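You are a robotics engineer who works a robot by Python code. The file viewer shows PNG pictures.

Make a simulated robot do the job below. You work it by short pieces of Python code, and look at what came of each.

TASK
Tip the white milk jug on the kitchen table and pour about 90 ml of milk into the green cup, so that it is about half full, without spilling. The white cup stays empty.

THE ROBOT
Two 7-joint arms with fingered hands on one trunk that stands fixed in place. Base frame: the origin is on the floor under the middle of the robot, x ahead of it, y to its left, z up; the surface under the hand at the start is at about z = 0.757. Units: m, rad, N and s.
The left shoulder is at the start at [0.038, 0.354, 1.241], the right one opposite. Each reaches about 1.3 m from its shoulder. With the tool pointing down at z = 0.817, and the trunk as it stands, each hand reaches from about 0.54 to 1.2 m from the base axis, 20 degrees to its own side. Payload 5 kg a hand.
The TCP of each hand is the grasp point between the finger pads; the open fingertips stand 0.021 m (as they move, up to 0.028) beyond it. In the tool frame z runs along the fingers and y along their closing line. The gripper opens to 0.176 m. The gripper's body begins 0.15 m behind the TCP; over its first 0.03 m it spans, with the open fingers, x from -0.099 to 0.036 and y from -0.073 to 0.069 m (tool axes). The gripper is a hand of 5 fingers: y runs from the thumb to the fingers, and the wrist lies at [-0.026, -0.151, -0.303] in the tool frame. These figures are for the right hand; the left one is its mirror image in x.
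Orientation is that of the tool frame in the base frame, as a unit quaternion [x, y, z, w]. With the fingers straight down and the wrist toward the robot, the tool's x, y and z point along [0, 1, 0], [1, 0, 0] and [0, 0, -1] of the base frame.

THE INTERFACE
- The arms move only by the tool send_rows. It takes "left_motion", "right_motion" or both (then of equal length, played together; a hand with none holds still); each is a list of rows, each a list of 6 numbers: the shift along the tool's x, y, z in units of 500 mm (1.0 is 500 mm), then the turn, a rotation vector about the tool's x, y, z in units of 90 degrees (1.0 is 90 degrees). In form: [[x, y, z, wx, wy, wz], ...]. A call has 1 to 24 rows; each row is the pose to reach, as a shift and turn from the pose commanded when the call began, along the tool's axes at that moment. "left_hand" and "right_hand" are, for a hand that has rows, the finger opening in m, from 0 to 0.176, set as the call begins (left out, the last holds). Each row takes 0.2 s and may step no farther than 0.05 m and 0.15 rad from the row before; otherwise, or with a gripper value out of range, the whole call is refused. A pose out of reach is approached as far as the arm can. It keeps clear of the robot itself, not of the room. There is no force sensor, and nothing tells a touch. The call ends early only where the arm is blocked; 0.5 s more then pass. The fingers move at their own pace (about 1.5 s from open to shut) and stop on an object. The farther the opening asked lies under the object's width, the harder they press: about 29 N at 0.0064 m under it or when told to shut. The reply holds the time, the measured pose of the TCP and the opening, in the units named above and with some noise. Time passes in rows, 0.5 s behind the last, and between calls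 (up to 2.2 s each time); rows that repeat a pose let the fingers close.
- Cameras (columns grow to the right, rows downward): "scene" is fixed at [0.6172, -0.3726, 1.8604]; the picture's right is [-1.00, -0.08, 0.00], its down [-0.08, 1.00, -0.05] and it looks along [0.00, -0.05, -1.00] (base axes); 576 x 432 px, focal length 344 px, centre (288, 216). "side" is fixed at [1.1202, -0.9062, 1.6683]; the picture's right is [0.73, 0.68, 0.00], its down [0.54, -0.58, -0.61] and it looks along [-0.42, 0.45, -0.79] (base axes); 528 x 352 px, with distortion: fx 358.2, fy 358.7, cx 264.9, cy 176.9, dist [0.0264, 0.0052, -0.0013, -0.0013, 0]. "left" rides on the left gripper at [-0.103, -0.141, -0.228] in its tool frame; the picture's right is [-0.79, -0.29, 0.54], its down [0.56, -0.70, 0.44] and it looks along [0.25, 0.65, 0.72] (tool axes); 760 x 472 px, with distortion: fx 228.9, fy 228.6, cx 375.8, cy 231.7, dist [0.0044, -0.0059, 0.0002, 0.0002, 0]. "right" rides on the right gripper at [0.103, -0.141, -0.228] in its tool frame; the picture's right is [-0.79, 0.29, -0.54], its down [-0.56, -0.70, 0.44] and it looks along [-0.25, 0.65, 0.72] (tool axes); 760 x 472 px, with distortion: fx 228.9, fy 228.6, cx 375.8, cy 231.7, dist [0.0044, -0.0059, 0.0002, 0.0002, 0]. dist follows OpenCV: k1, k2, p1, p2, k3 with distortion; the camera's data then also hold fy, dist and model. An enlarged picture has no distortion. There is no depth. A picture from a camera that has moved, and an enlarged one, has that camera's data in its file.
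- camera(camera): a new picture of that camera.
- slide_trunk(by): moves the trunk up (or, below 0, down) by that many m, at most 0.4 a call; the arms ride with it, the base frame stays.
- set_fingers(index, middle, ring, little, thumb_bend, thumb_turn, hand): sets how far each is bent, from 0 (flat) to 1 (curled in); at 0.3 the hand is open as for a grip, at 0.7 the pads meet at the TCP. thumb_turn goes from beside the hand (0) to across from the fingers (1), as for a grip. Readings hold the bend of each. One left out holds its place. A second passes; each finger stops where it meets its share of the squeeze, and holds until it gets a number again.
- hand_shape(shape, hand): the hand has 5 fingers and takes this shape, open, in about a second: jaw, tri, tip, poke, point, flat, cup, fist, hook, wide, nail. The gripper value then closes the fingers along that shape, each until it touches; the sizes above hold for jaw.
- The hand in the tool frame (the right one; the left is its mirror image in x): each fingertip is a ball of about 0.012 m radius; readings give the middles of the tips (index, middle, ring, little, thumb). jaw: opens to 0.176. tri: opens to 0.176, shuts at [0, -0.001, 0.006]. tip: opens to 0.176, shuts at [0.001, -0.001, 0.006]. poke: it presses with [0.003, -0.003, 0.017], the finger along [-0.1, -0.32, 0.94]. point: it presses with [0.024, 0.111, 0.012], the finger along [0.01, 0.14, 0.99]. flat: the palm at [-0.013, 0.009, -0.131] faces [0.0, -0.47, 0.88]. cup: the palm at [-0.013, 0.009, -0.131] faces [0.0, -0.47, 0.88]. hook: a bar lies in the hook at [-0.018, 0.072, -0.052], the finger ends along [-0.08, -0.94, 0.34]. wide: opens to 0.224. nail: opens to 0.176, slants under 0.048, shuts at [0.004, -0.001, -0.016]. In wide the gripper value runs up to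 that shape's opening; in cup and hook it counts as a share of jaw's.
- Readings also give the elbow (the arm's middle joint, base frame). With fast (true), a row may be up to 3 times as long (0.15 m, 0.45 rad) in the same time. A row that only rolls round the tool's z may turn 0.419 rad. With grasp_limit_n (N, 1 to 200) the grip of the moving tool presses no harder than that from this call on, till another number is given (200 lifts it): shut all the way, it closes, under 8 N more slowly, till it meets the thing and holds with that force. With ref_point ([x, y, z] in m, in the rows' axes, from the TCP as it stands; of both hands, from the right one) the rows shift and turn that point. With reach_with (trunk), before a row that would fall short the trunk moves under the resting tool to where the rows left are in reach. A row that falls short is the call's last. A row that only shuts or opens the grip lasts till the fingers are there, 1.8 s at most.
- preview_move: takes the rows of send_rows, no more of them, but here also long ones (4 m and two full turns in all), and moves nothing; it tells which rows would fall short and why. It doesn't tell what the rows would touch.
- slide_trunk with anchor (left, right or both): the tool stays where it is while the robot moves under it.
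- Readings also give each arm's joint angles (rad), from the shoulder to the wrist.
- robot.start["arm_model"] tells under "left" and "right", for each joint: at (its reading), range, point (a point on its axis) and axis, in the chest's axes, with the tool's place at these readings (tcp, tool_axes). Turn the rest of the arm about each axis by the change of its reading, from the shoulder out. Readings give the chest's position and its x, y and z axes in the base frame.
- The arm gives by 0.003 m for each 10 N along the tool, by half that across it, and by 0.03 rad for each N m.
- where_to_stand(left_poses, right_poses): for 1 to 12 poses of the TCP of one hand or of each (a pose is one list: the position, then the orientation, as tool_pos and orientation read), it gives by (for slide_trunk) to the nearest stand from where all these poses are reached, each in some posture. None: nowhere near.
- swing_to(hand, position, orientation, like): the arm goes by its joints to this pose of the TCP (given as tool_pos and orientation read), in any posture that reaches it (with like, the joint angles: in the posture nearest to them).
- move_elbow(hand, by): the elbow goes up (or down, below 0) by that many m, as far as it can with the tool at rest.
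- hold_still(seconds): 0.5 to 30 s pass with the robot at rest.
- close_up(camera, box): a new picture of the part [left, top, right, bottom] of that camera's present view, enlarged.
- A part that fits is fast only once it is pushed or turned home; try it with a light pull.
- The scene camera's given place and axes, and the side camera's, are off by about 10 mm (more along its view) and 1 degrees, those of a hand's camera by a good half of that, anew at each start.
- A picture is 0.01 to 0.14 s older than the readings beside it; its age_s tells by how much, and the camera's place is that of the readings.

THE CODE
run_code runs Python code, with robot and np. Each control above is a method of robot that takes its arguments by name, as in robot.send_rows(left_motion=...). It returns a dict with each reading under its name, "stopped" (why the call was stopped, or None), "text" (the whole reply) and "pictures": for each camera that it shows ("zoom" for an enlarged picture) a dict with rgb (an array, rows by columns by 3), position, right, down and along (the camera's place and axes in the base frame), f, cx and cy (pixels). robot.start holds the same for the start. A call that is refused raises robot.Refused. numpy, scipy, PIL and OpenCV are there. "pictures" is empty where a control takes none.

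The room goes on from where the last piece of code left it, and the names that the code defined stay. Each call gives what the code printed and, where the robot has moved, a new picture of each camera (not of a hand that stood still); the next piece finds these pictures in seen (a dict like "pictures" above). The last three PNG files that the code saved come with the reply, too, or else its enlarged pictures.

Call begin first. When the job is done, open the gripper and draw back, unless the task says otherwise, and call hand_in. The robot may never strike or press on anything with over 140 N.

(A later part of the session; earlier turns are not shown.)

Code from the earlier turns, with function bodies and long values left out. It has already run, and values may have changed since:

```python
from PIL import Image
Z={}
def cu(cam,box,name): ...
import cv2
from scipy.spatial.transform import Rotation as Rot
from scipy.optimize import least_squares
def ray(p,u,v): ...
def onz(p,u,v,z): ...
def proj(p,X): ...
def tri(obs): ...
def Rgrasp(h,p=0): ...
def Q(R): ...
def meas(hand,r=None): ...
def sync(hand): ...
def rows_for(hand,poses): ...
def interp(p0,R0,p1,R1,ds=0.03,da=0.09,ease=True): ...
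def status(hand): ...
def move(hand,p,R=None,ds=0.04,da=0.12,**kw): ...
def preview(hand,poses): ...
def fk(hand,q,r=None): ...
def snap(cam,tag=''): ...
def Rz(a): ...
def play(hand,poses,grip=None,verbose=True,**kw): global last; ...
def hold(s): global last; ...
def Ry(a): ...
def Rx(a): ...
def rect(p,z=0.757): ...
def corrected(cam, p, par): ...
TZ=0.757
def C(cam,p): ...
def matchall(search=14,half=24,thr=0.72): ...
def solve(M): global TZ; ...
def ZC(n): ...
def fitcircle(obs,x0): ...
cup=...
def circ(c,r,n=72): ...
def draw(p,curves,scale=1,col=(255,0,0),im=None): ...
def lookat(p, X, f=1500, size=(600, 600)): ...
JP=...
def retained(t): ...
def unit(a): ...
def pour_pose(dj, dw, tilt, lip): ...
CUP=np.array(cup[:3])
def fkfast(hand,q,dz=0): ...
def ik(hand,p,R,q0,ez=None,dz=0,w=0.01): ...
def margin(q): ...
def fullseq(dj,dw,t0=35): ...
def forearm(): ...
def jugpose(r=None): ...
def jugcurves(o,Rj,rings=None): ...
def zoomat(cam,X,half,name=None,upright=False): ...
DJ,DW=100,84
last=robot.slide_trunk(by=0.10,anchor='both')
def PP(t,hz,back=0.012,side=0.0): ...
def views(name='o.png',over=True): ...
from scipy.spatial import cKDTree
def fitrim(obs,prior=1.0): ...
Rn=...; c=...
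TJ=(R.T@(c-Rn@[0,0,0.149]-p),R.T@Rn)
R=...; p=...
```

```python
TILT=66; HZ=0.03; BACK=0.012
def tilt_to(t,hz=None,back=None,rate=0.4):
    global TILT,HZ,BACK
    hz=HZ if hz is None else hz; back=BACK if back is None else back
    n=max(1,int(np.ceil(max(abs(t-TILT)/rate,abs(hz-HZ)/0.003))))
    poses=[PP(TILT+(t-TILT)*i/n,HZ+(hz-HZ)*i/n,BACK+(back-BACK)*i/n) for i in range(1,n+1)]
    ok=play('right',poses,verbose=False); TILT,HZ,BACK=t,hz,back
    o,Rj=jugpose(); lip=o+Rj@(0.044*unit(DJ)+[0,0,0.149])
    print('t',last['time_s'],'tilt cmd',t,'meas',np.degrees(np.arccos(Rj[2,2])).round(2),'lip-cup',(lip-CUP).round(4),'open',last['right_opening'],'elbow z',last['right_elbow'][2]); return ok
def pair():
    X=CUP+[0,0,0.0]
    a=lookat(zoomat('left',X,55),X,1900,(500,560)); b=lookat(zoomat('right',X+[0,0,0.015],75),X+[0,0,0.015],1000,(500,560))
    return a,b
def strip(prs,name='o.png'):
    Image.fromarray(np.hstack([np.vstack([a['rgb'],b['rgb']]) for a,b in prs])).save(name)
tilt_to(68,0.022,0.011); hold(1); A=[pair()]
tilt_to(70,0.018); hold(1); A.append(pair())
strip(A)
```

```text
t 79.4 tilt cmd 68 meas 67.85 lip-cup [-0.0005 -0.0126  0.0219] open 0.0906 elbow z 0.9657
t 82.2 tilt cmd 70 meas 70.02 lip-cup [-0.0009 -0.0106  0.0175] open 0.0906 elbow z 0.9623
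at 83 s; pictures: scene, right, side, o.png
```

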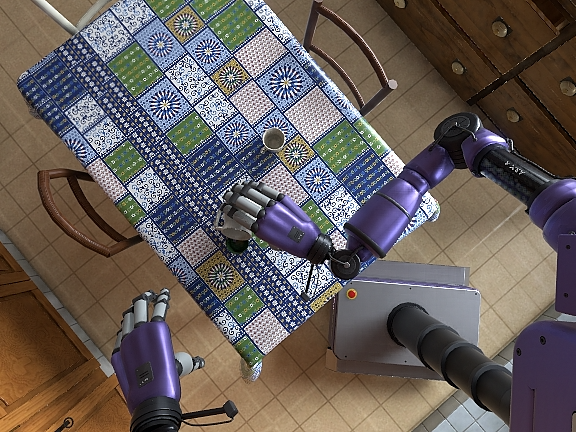

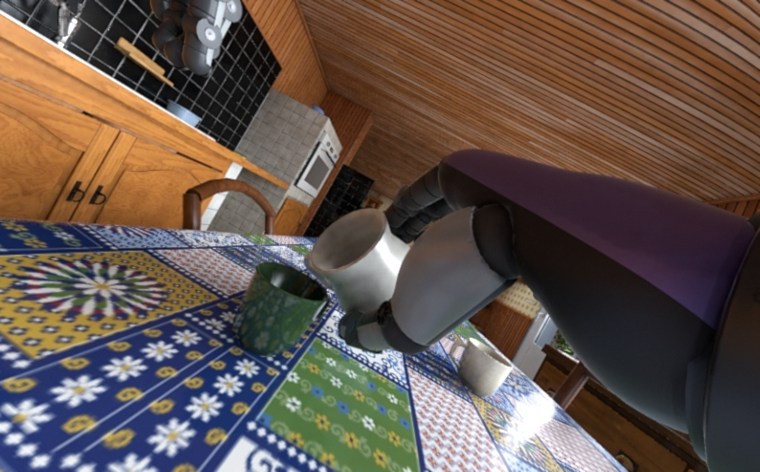

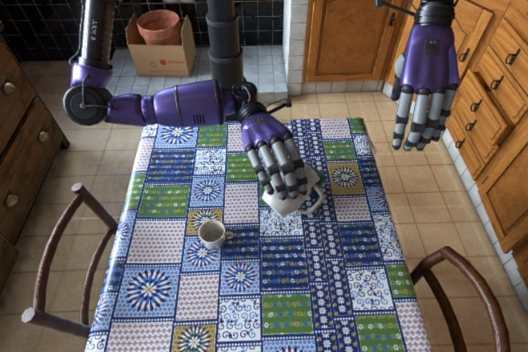

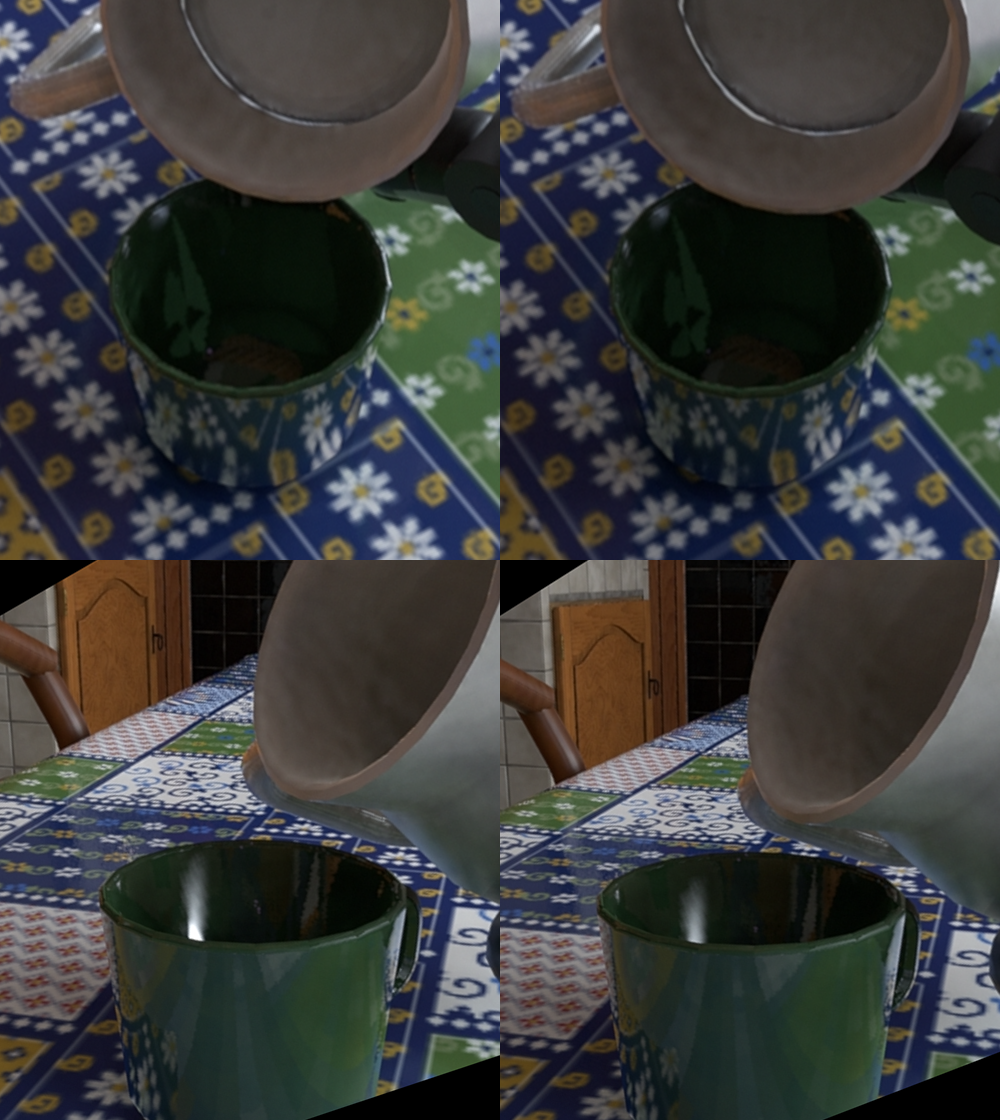

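```python
def bright(a):
    im=a['rgb'].astype(float); m=np.zeros(im.shape[:2],'u1'); cv2.ellipse(m,(250,310),(100,62),0,0,360,1,-1)
    return float(im[...,0][m>0].mean()), int((im[...,0][m>0]>55).sum())
print(bright(A[0][0]),bright(A[1][0]))
b0=bright(A[1][0]); A=[]
for t in [71,72,73]:
    tilt_to(t); hold(1.0); A.append(pair()); b=bright(A[-1][0]); print(b)
    if b[0]>b0[0]+2.5: break
strip(A)
```

```text
(8.254530686836896, 0) (6.432560028427839, 0)
t 84.1 tilt cmd 71 meas 71.02 lip-cup [-0.0001 -0.0107  0.0173] open 0.0909 elbow z 0.9635
(7.537692268643078, 0)
t 86.3 tilt cmd 72 meas 71.87 lip-cup [ 0.0002 -0.0124  0.0188] open 0.0909 elbow z 0.9662
(7.147672470683791, 0)
t 88.8 tilt cmd 73 meas 72.99 lip-cup [-0.002  -0.0108  0.0177] open 0.0909 elbow z 0.9653
(7.852885933296107, 0)
at 90 s; pictures: scene, right, side, o.png
```

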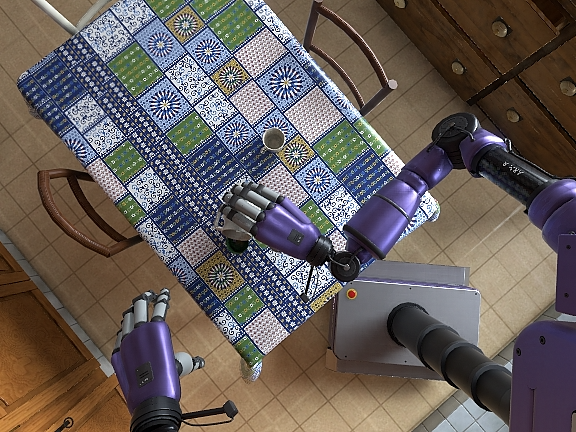

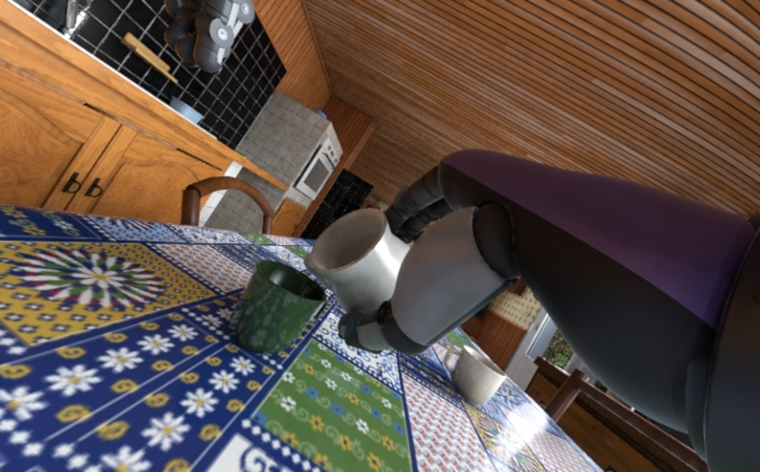

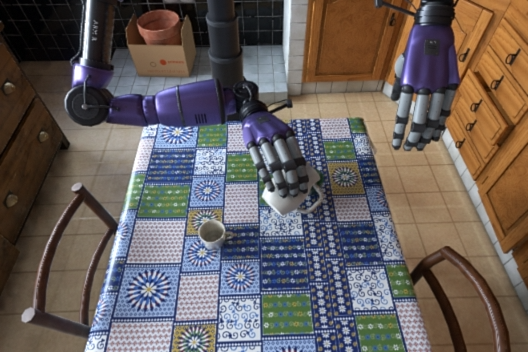

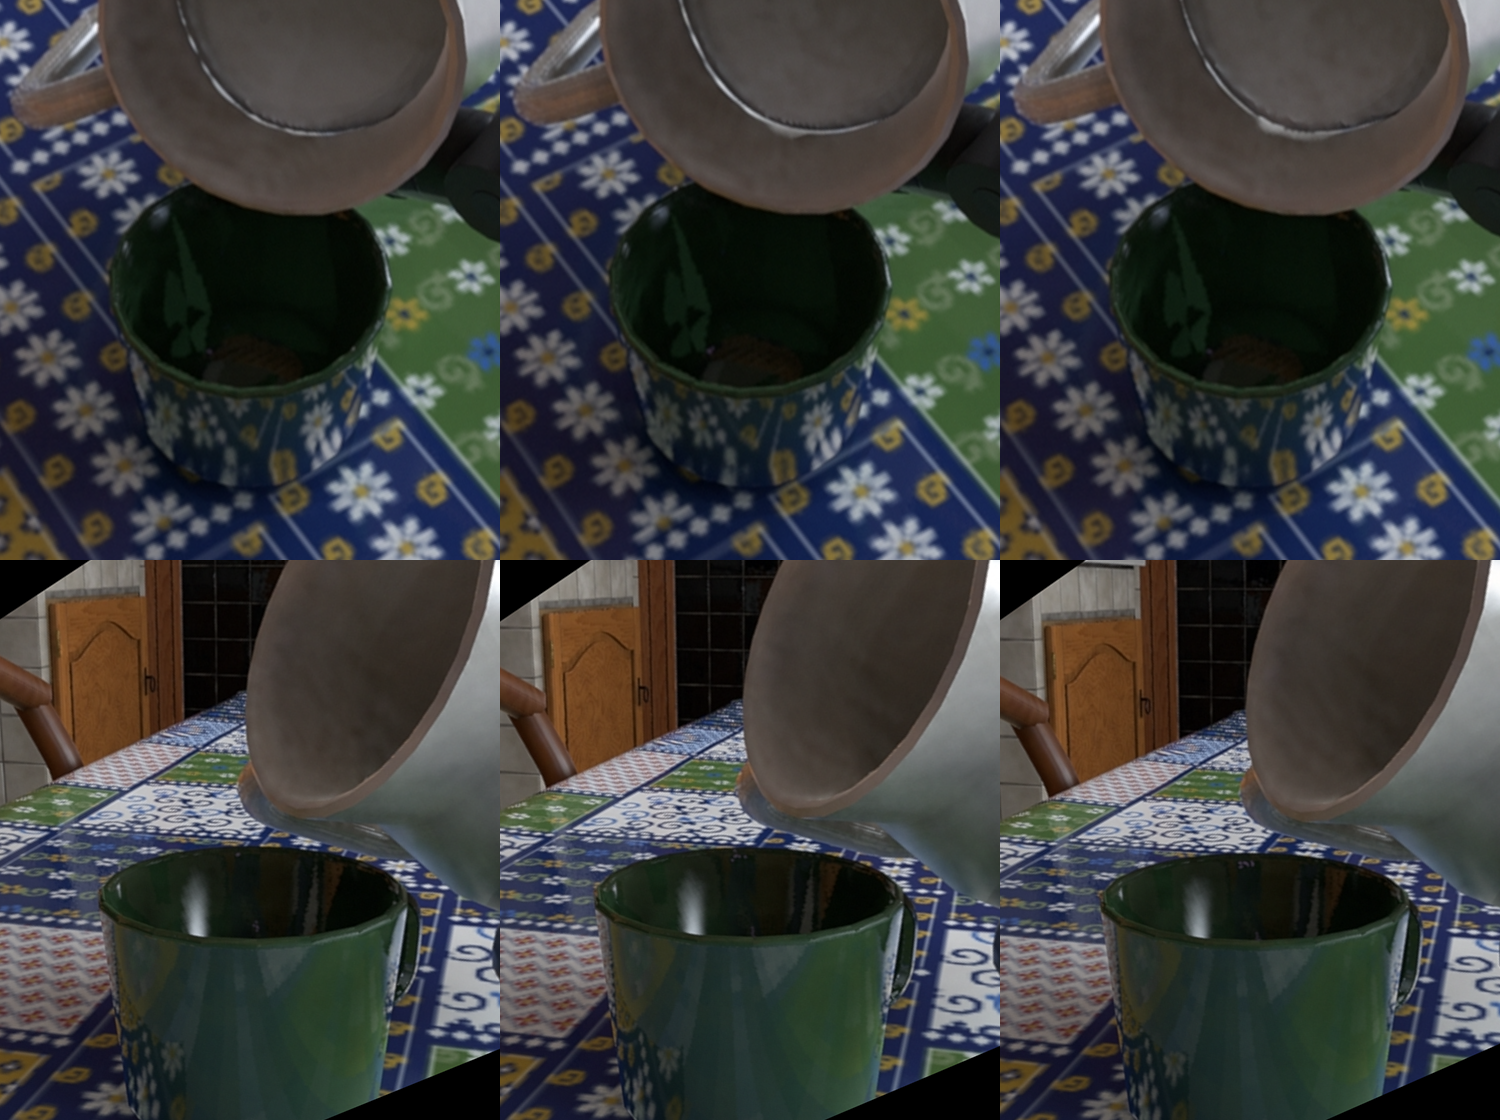

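```python
A=[]
for t in [74,75,76]:
    tilt_to(t,back=0.010); hold(1.0); A.append(pair()); b=bright(A[-1][0]); print(b)
    if b[0]>10.5: break
strip(A)
```

```text
t 90.6 tilt cmd 74 meas 73.87 lip-cup [-0.0018 -0.0113  0.0186] open 0.0909 elbow z 0.9657
(7.473018934971319, 0)
t 92.4 tilt cmd 75 meas 74.96 lip-cup [-0.0015 -0.0093  0.0179] open 0.0909 elbow z 0.9633
(8.012031067566882, 0)
t 94.5 tilt cmd 76 meas 76.06 lip-cup [-0.0016 -0.0108  0.0178] open 0.0909 elbow z 0.9635
(10.770495964262146, 920)
at 96 s; pictures: scene, right, side, o.png
```

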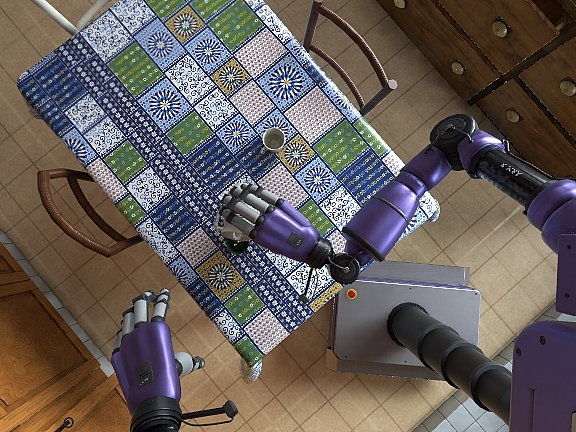

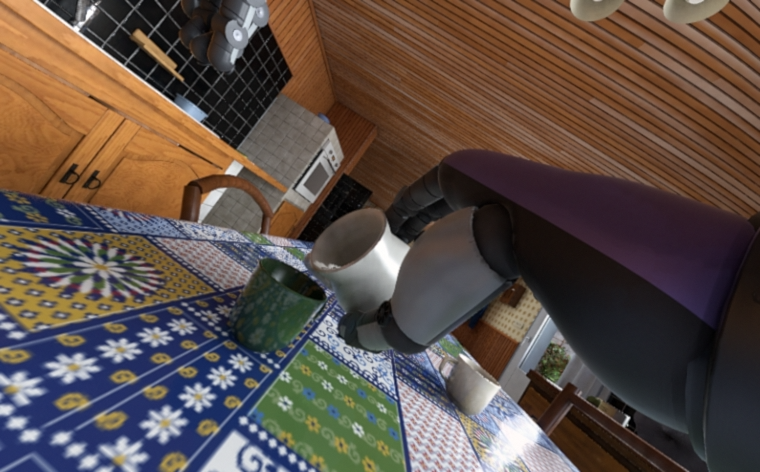

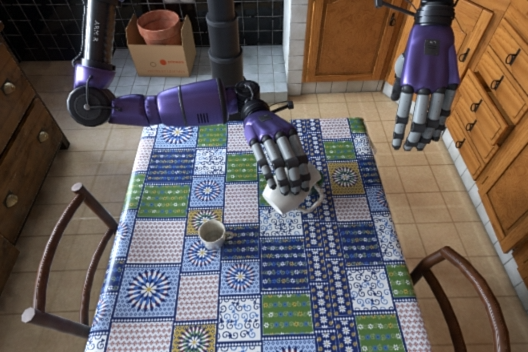

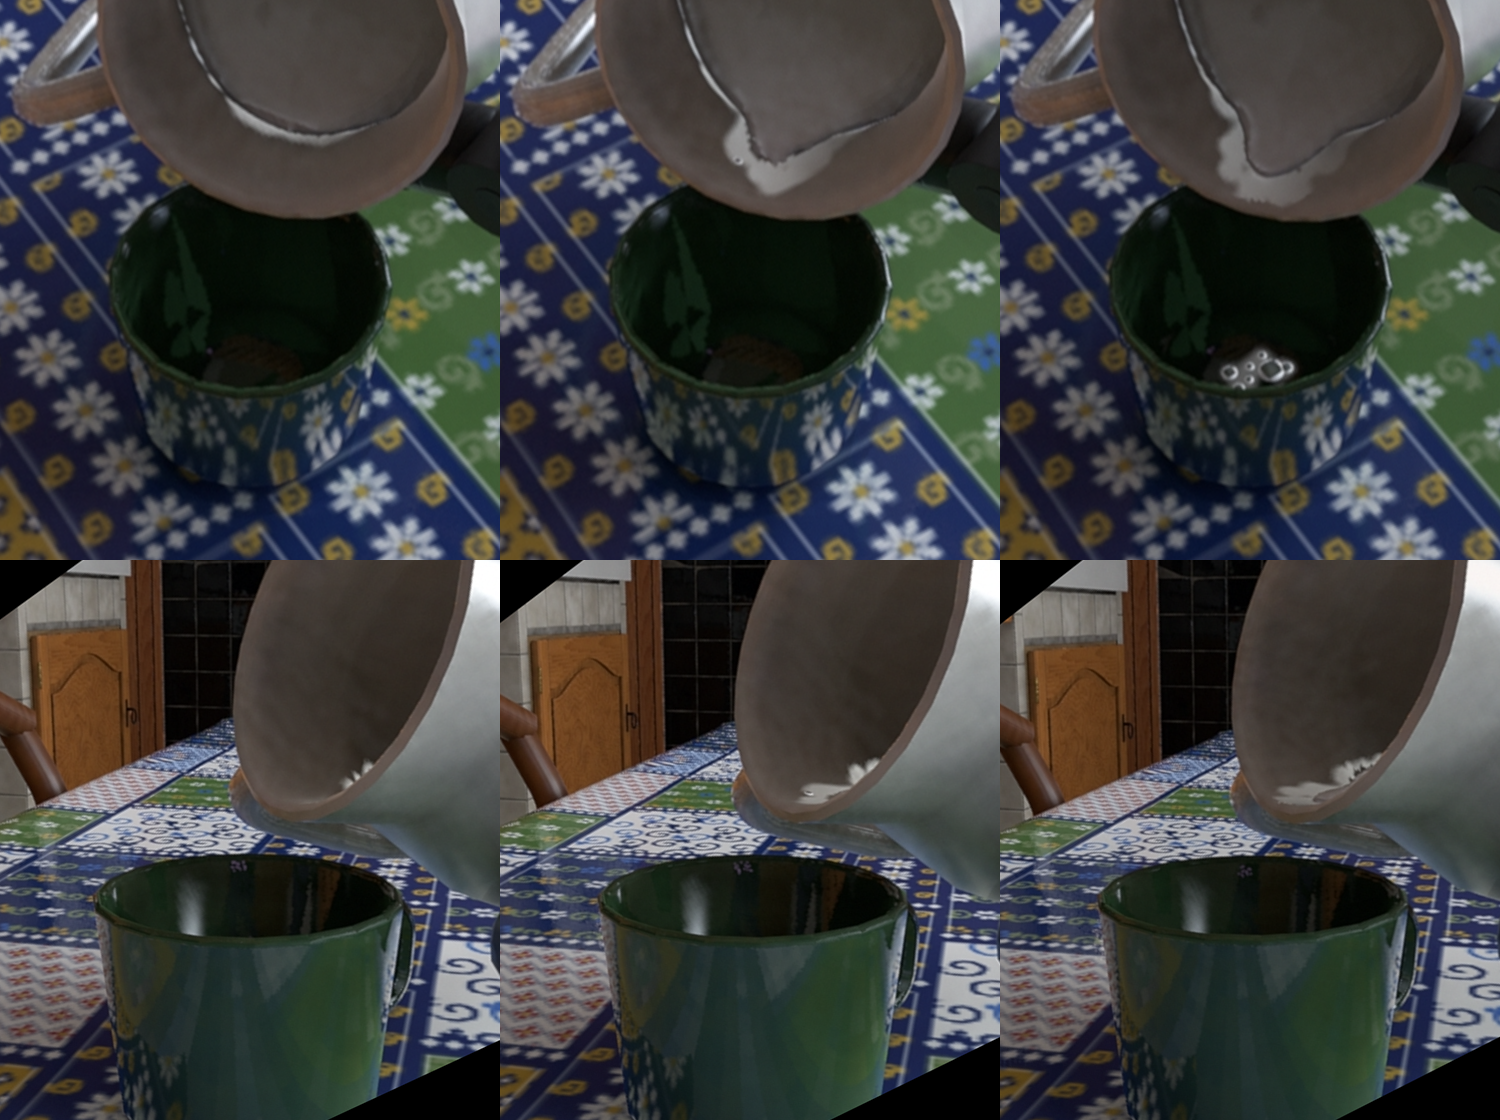

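```python
A=[pair()]
for t in [77,78]:
    tilt_to(t); hold(0.5); A.append(pair()); print(bright(A[-1][0]))
strip(A)
```

```text
t 96.7 tilt cmd 77 meas 77.27 lip-cup [-0.0006 -0.0103  0.0178] open 0.0909 elbow z 0.962
(41.06375958170465, 5137)
t 99.9 tilt cmd 78 meas 77.84 lip-cup [-0.0006 -0.0102  0.0177] open 0.0909 elbow z 0.9637
(43.03502715873902, 5737)
at 102 s; pictures: scene, right, side, o.png
```

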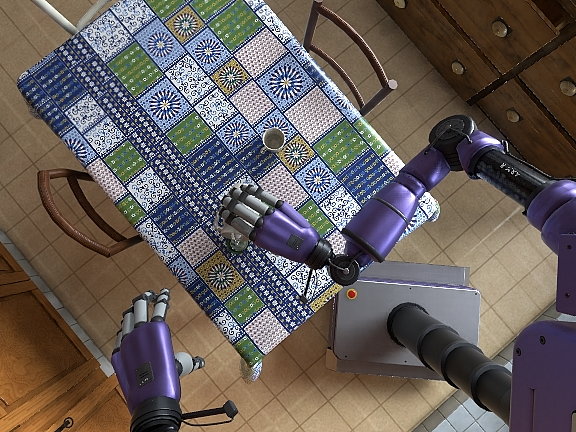

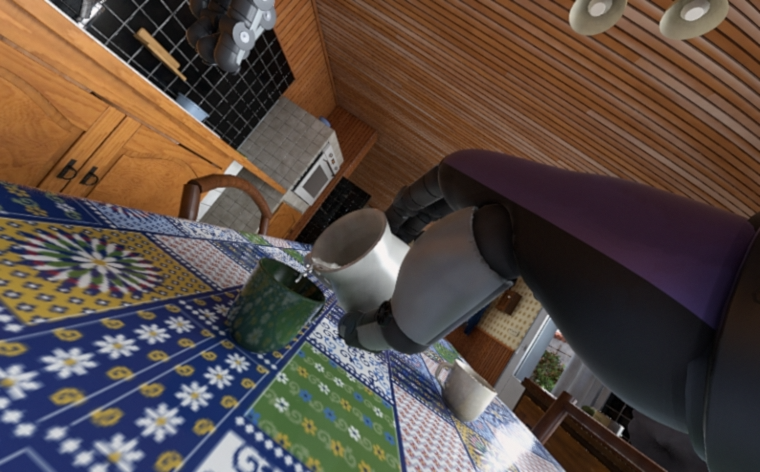

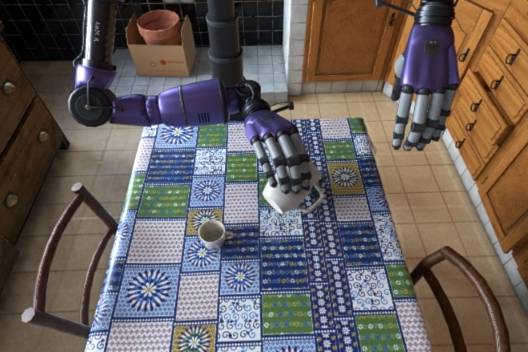

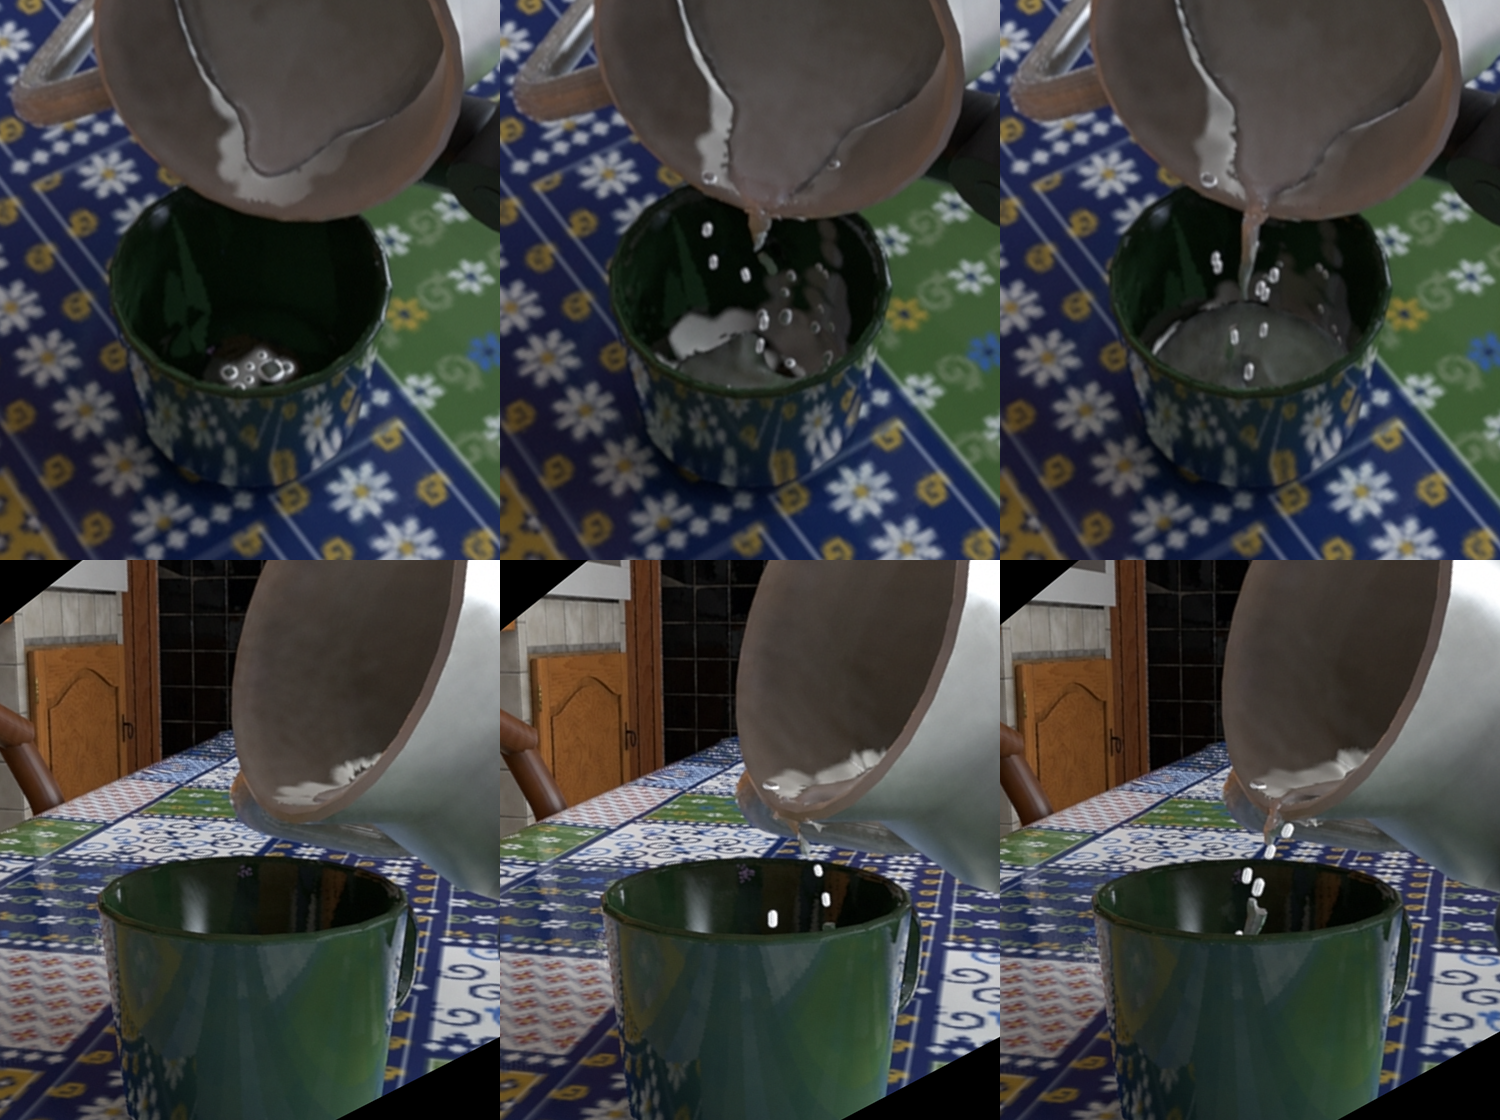

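```python
tilt_to(79.2,0.017,0.003,rate=0.3)
def rin(h): return np.interp(h,[0.004,0.008,0.015,0.06],[0.024,0.0275,0.029,0.0327])
def vol(h): 
    hs=np.linspace(0.004,h,200); return np.trapezoid(np.pi*rin(hs)**2,hs)*1e6 if hasattr(np,'trapezoid') else np.trapz(np.pi*rin(hs)**2,hs)*1e6
def level_img(hs=(0.02,0.03,0.04)):
    z=zoomat('left',CUP-[0,0,0.012],40); q=lookat(z,CUP-[0,0,0.012],4000,(700,620))
    q['rgb']=(255*(q['rgb']/255.)**0.65).astype('u1')
    im=draw(q,[circ(CUP,cup[3])],col=(0,255,255))
    for h in hs:
        cv=circ([CUP[0],CUP[1],TZ+h],rin(h),144); uv=proj(q,cv)
        for u,v in uv[::3]: cv2.circle(im,(int(round(u)),int(round(v))),1,(255,0,0),-1)
    return q,im
q,im=level_img(); a,b=pair()
Image.fromarray(np.hstack([im,cv2.copyMakeBorder(b['rgb'],0,60,0,0,0)])).save('o.png')
print([(h,round(vol(h))) for h in (0.015,0.02,0.025,0.03,0.035,0.04,0.06)])
```

```text
t 105.6 tilt cmd 79.2 meas 79.26 lip-cup [ 0.0003 -0.0036  0.0168] open 0.0909 elbow z 0.9601
[(0.015, 26), (0.02, 39), (0.025, 53), (0.03, 67), (0.035, 82), (0.04, 97), (0.06, 161)]
at 108 s; pictures: scene, right, side, o.png
```

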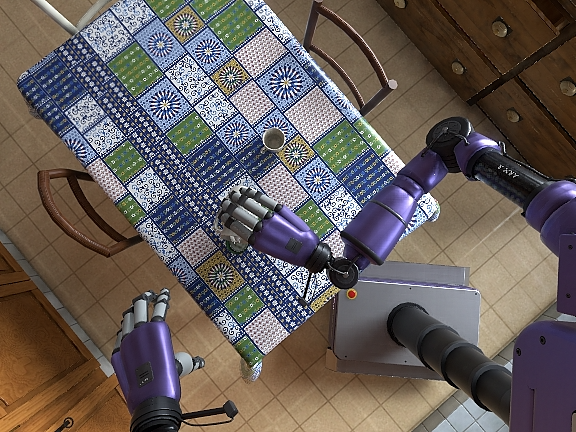

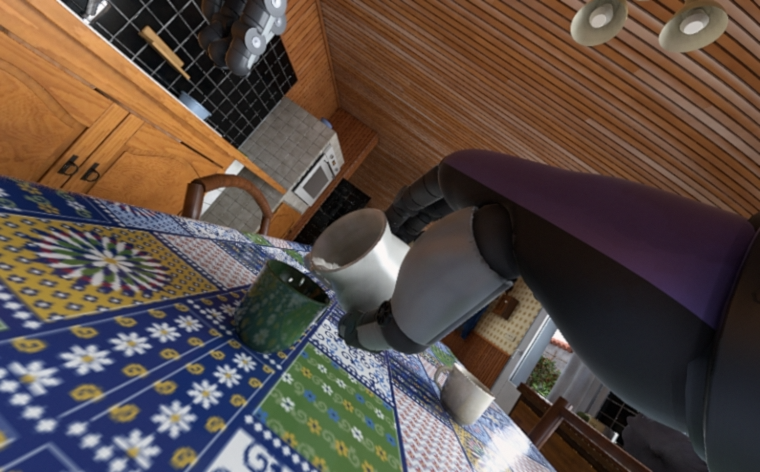

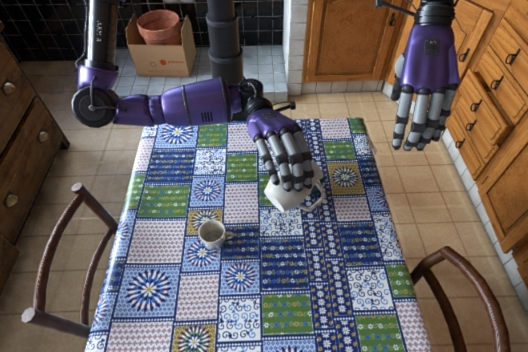

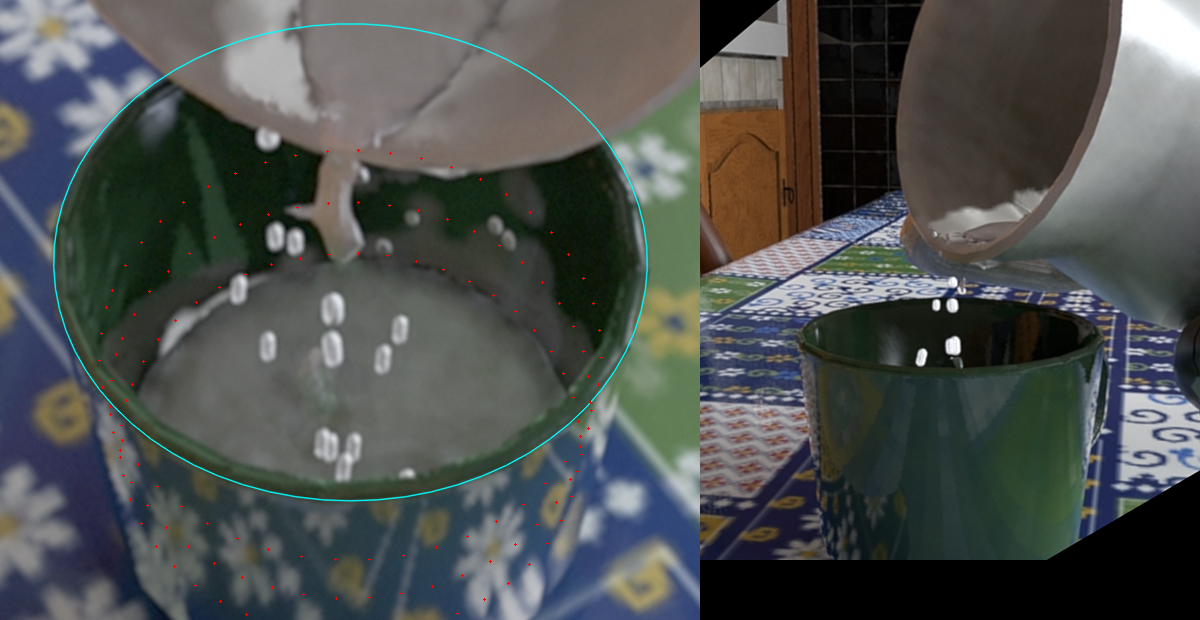

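```python
tilt_to(81.0,0.017,0.005,rate=0.3)
q,im=level_img(); a,b=pair()
Image.fromarray(np.hstack([im,cv2.copyMakeBorder(b['rgb'],0,60,0,0,0)])).save('o.png')
```

```text
t 112.4 tilt cmd 81.0 meas 80.81 lip-cup [-0.0006 -0.0065  0.0165] open 0.0909 elbow z 0.9639
at 114 s; pictures: scene, side, o.png
```

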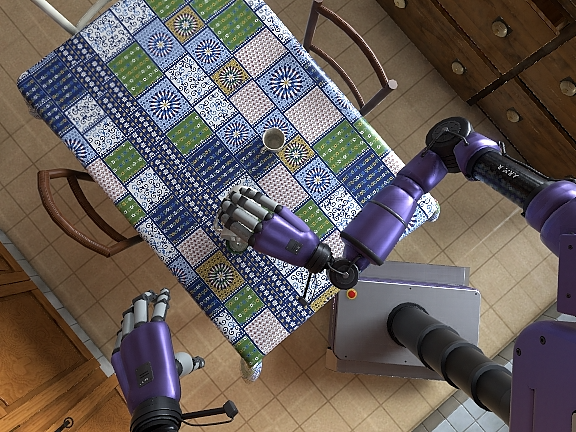

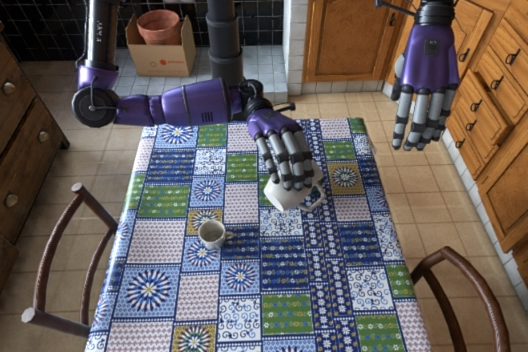

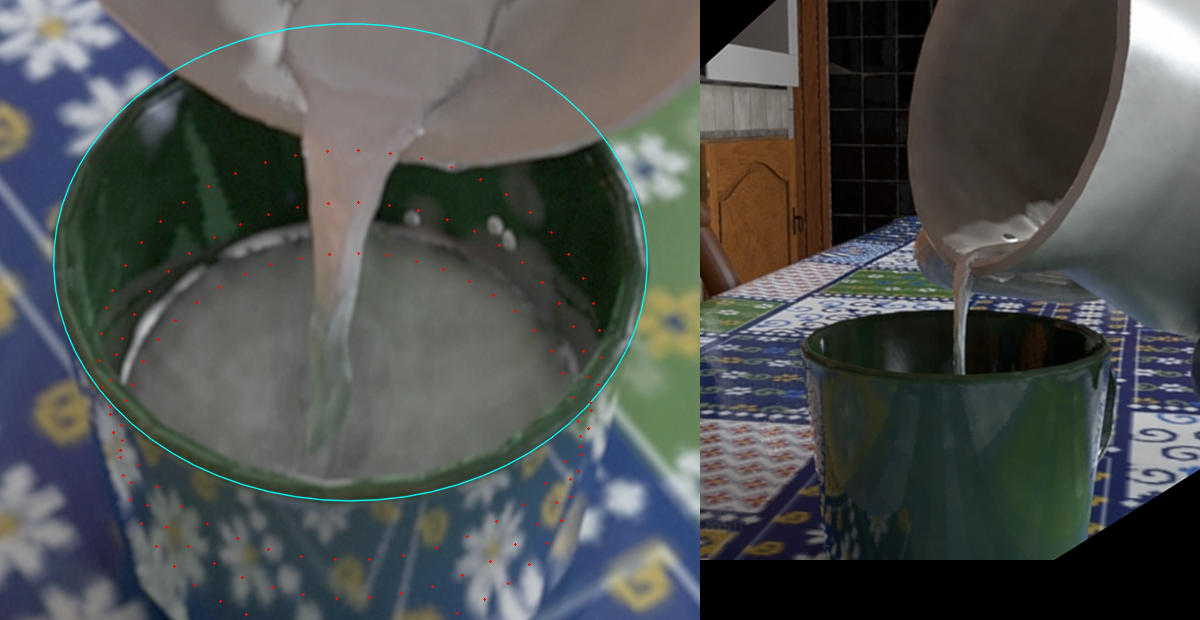

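```python
q,im=level_img((0.025,0.03,0.035)); a,b=pair()
Image.fromarray(np.hstack([im,cv2.copyMakeBorder(b['rgb'],0,60,0,0,0)])).save('o.png')
```

```text
at 118 s; pictures: o.png
```

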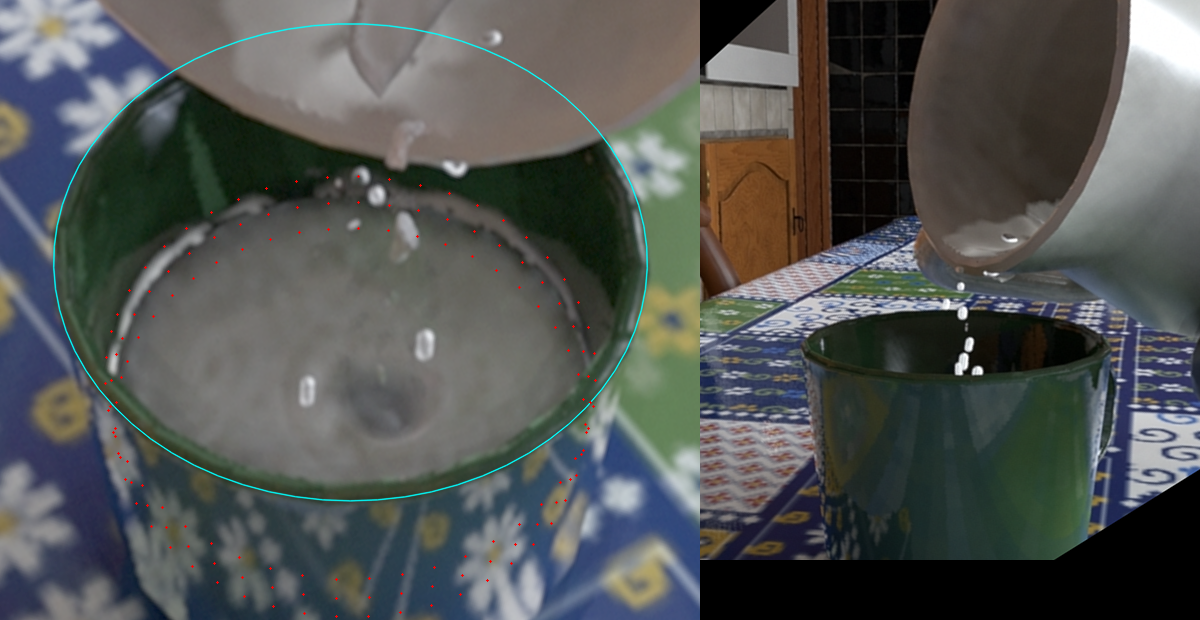

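```python
q,im=level_img((0.03,0.035,0.04)); a,b=pair()
Image.fromarray(np.hstack([im,cv2.copyMakeBorder(b['rgb'],0,60,0,0,0)])).save('o.png')
def topview(p,z,half=0.045,n=600,gam=0.55):
    xs=np.linspace(-half,half,n); X,Y=np.meshgrid(CUP[0]+xs,CUP[1]-xs)
    uv=proj(p,np.stack([X.ravel(),Y.ravel(),np.full(X.size,z)],1))
    im=cv2.remap(p['rgb'],uv[:,0].reshape(n,n).astype('f4'),uv[:,1].reshape(n,n).astype('f4'),cv2.INTER_CUBIC)
    return (255*(im/255.)**gam).astype('u1')
ims=[]
for n in ['s_cup','l2_cup','l_cup','r_cup']:
    t=topview(ZC(n),CUP[2]).copy()
    for r in (0.030,0.033,0.036):
        for a_ in np.linspace(0,2*np.pi,24,endpoint=False): cv2.circle(t,(int(round(299.5+r/0.045*299.5*np.cos(a_))),int(round(299.5+r/0.045*299.5*np.sin(a_)))),1,(255,0,0),-1)
    ims.append(t)
Image.fromarray(np.vstack([np.hstack(ims[:2]),np.hstack(ims[2:])])).save('o2.png')
```

```text
at 122 s; pictures: o.png, o2.png
```

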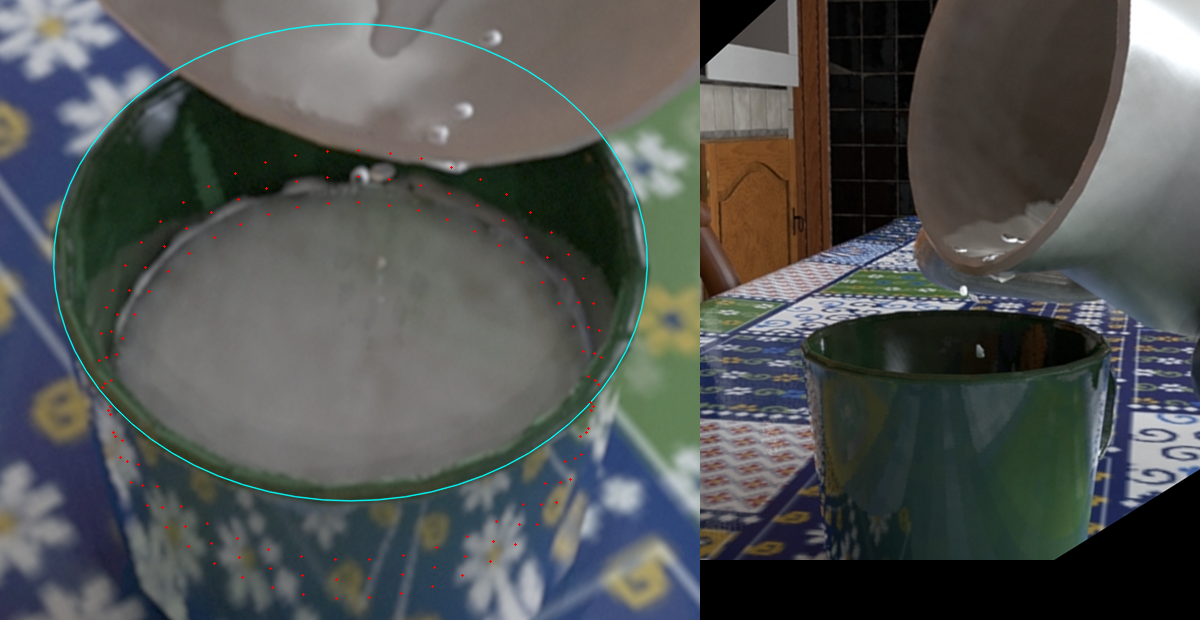

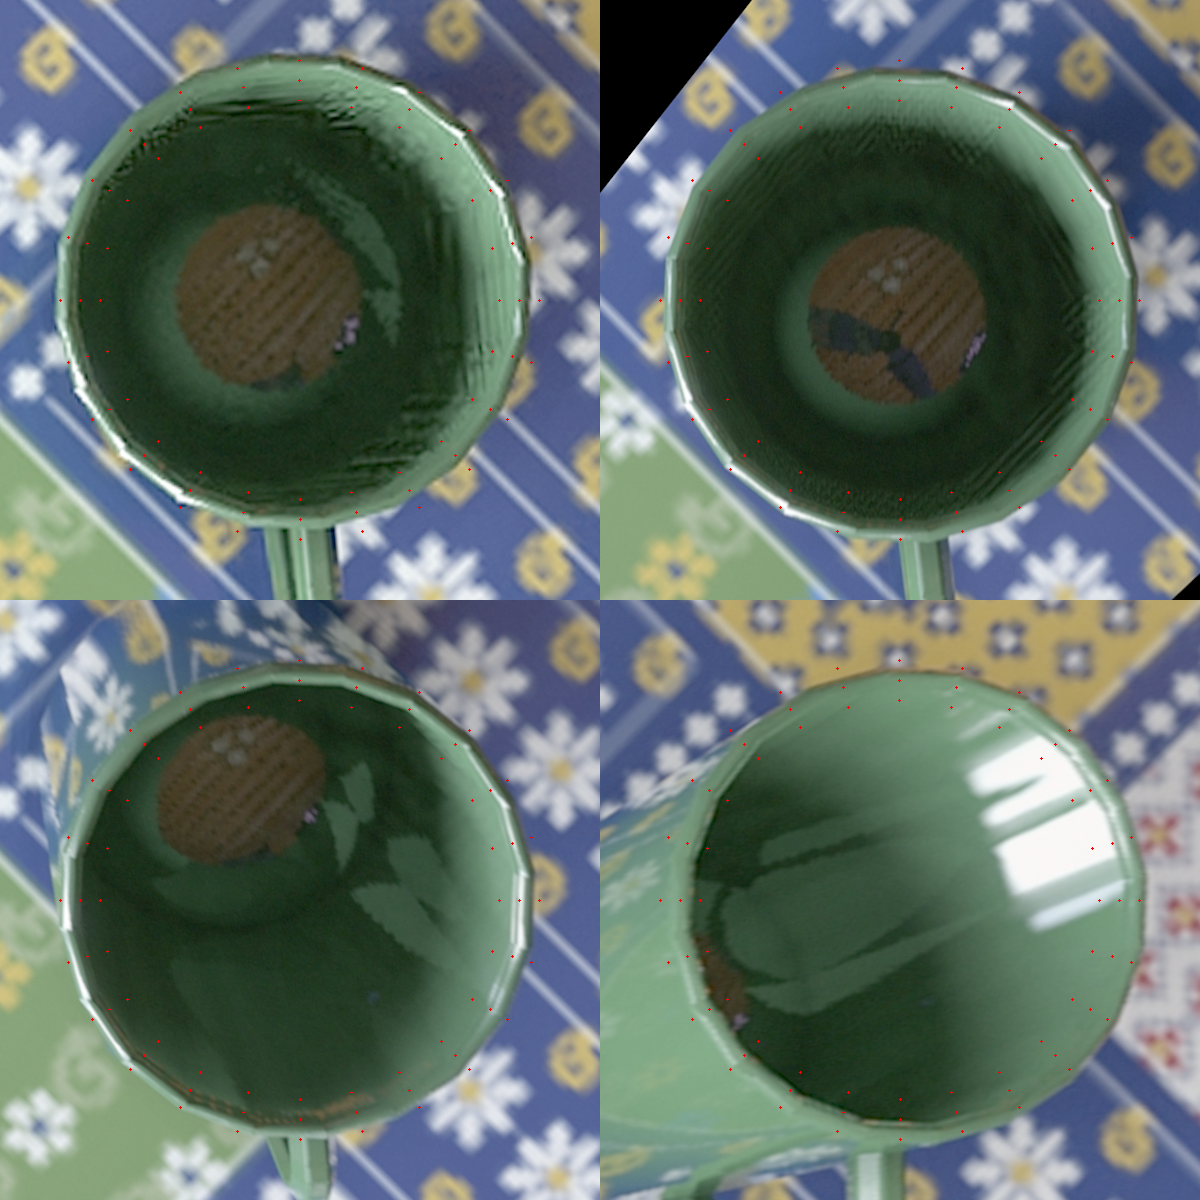

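```python
tilt_to(82.0,0.017,0.004,rate=0.35)
hold(1.5)
q,im=level_img((0.03,0.035,0.04)); a,b=pair()
Image.fromarray(np.hstack([im,cv2.copyMakeBorder(b['rgb'],0,60,0,0,0)])).save('o.png')
```

```text
t 125.8 tilt cmd 82.0 meas 81.69 lip-cup [-0.0002 -0.005   0.0173] open 0.0909 elbow z 0.9612
at 129 s; pictures: scene, side, o.png
```

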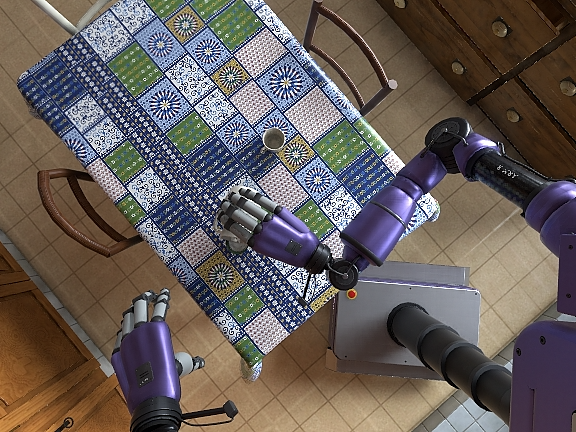

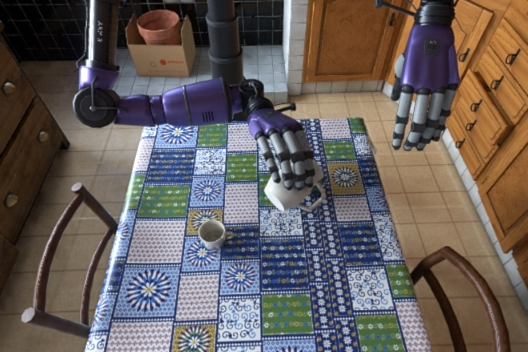

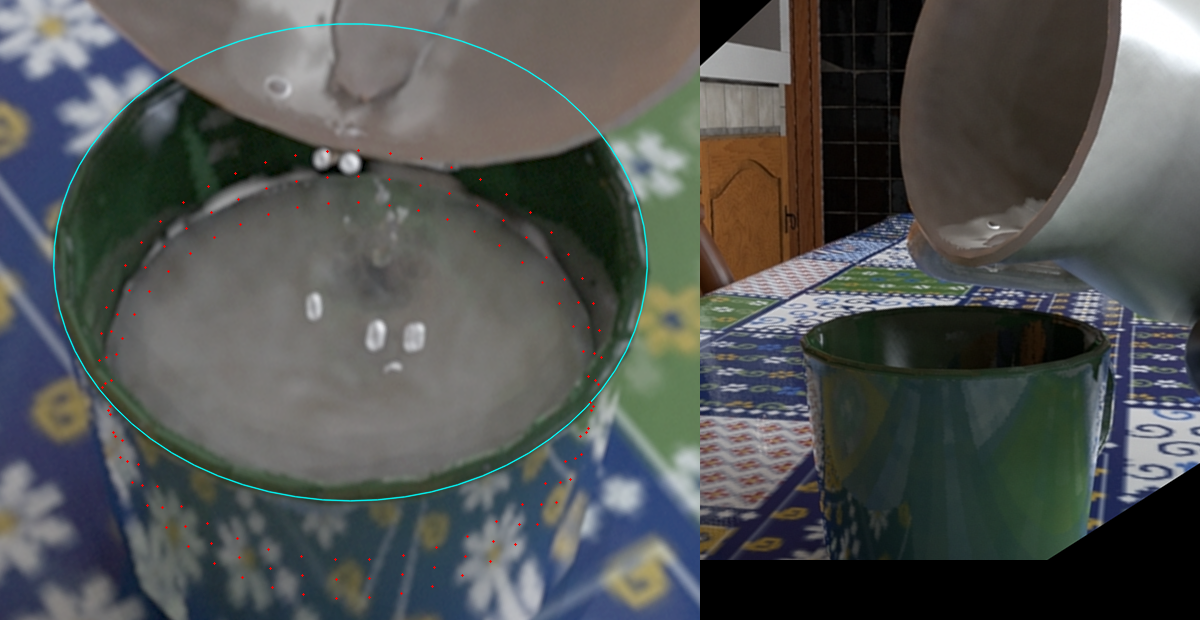

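```python
tilt_to(74,0.019,0.004,rate=1.5)
tilt_to(66,0.032,0.004,rate=1.5)
hold(3)
q,im=level_img((0.03,0.035,0.04)); a,b=pair(); Z['lv1']=q
Image.fromarray(np.hstack([im,cv2.copyMakeBorder(b['rgb'],0,60,0,0,0)])).save('o.png')
views('o2.png',over=False)
```

```text
t 133.5 tilt cmd 74 meas 74.13 lip-cup [-0.001  -0.0055  0.0203] open 0.0909 elbow z 0.9599
t 135.2 tilt cmd 66 meas 66.17 lip-cup [-0.0004 -0.0049  0.0323] open 0.0909 elbow z 0.9639
at 138 s; pictures: scene, right, side, o.png, o2.png
```

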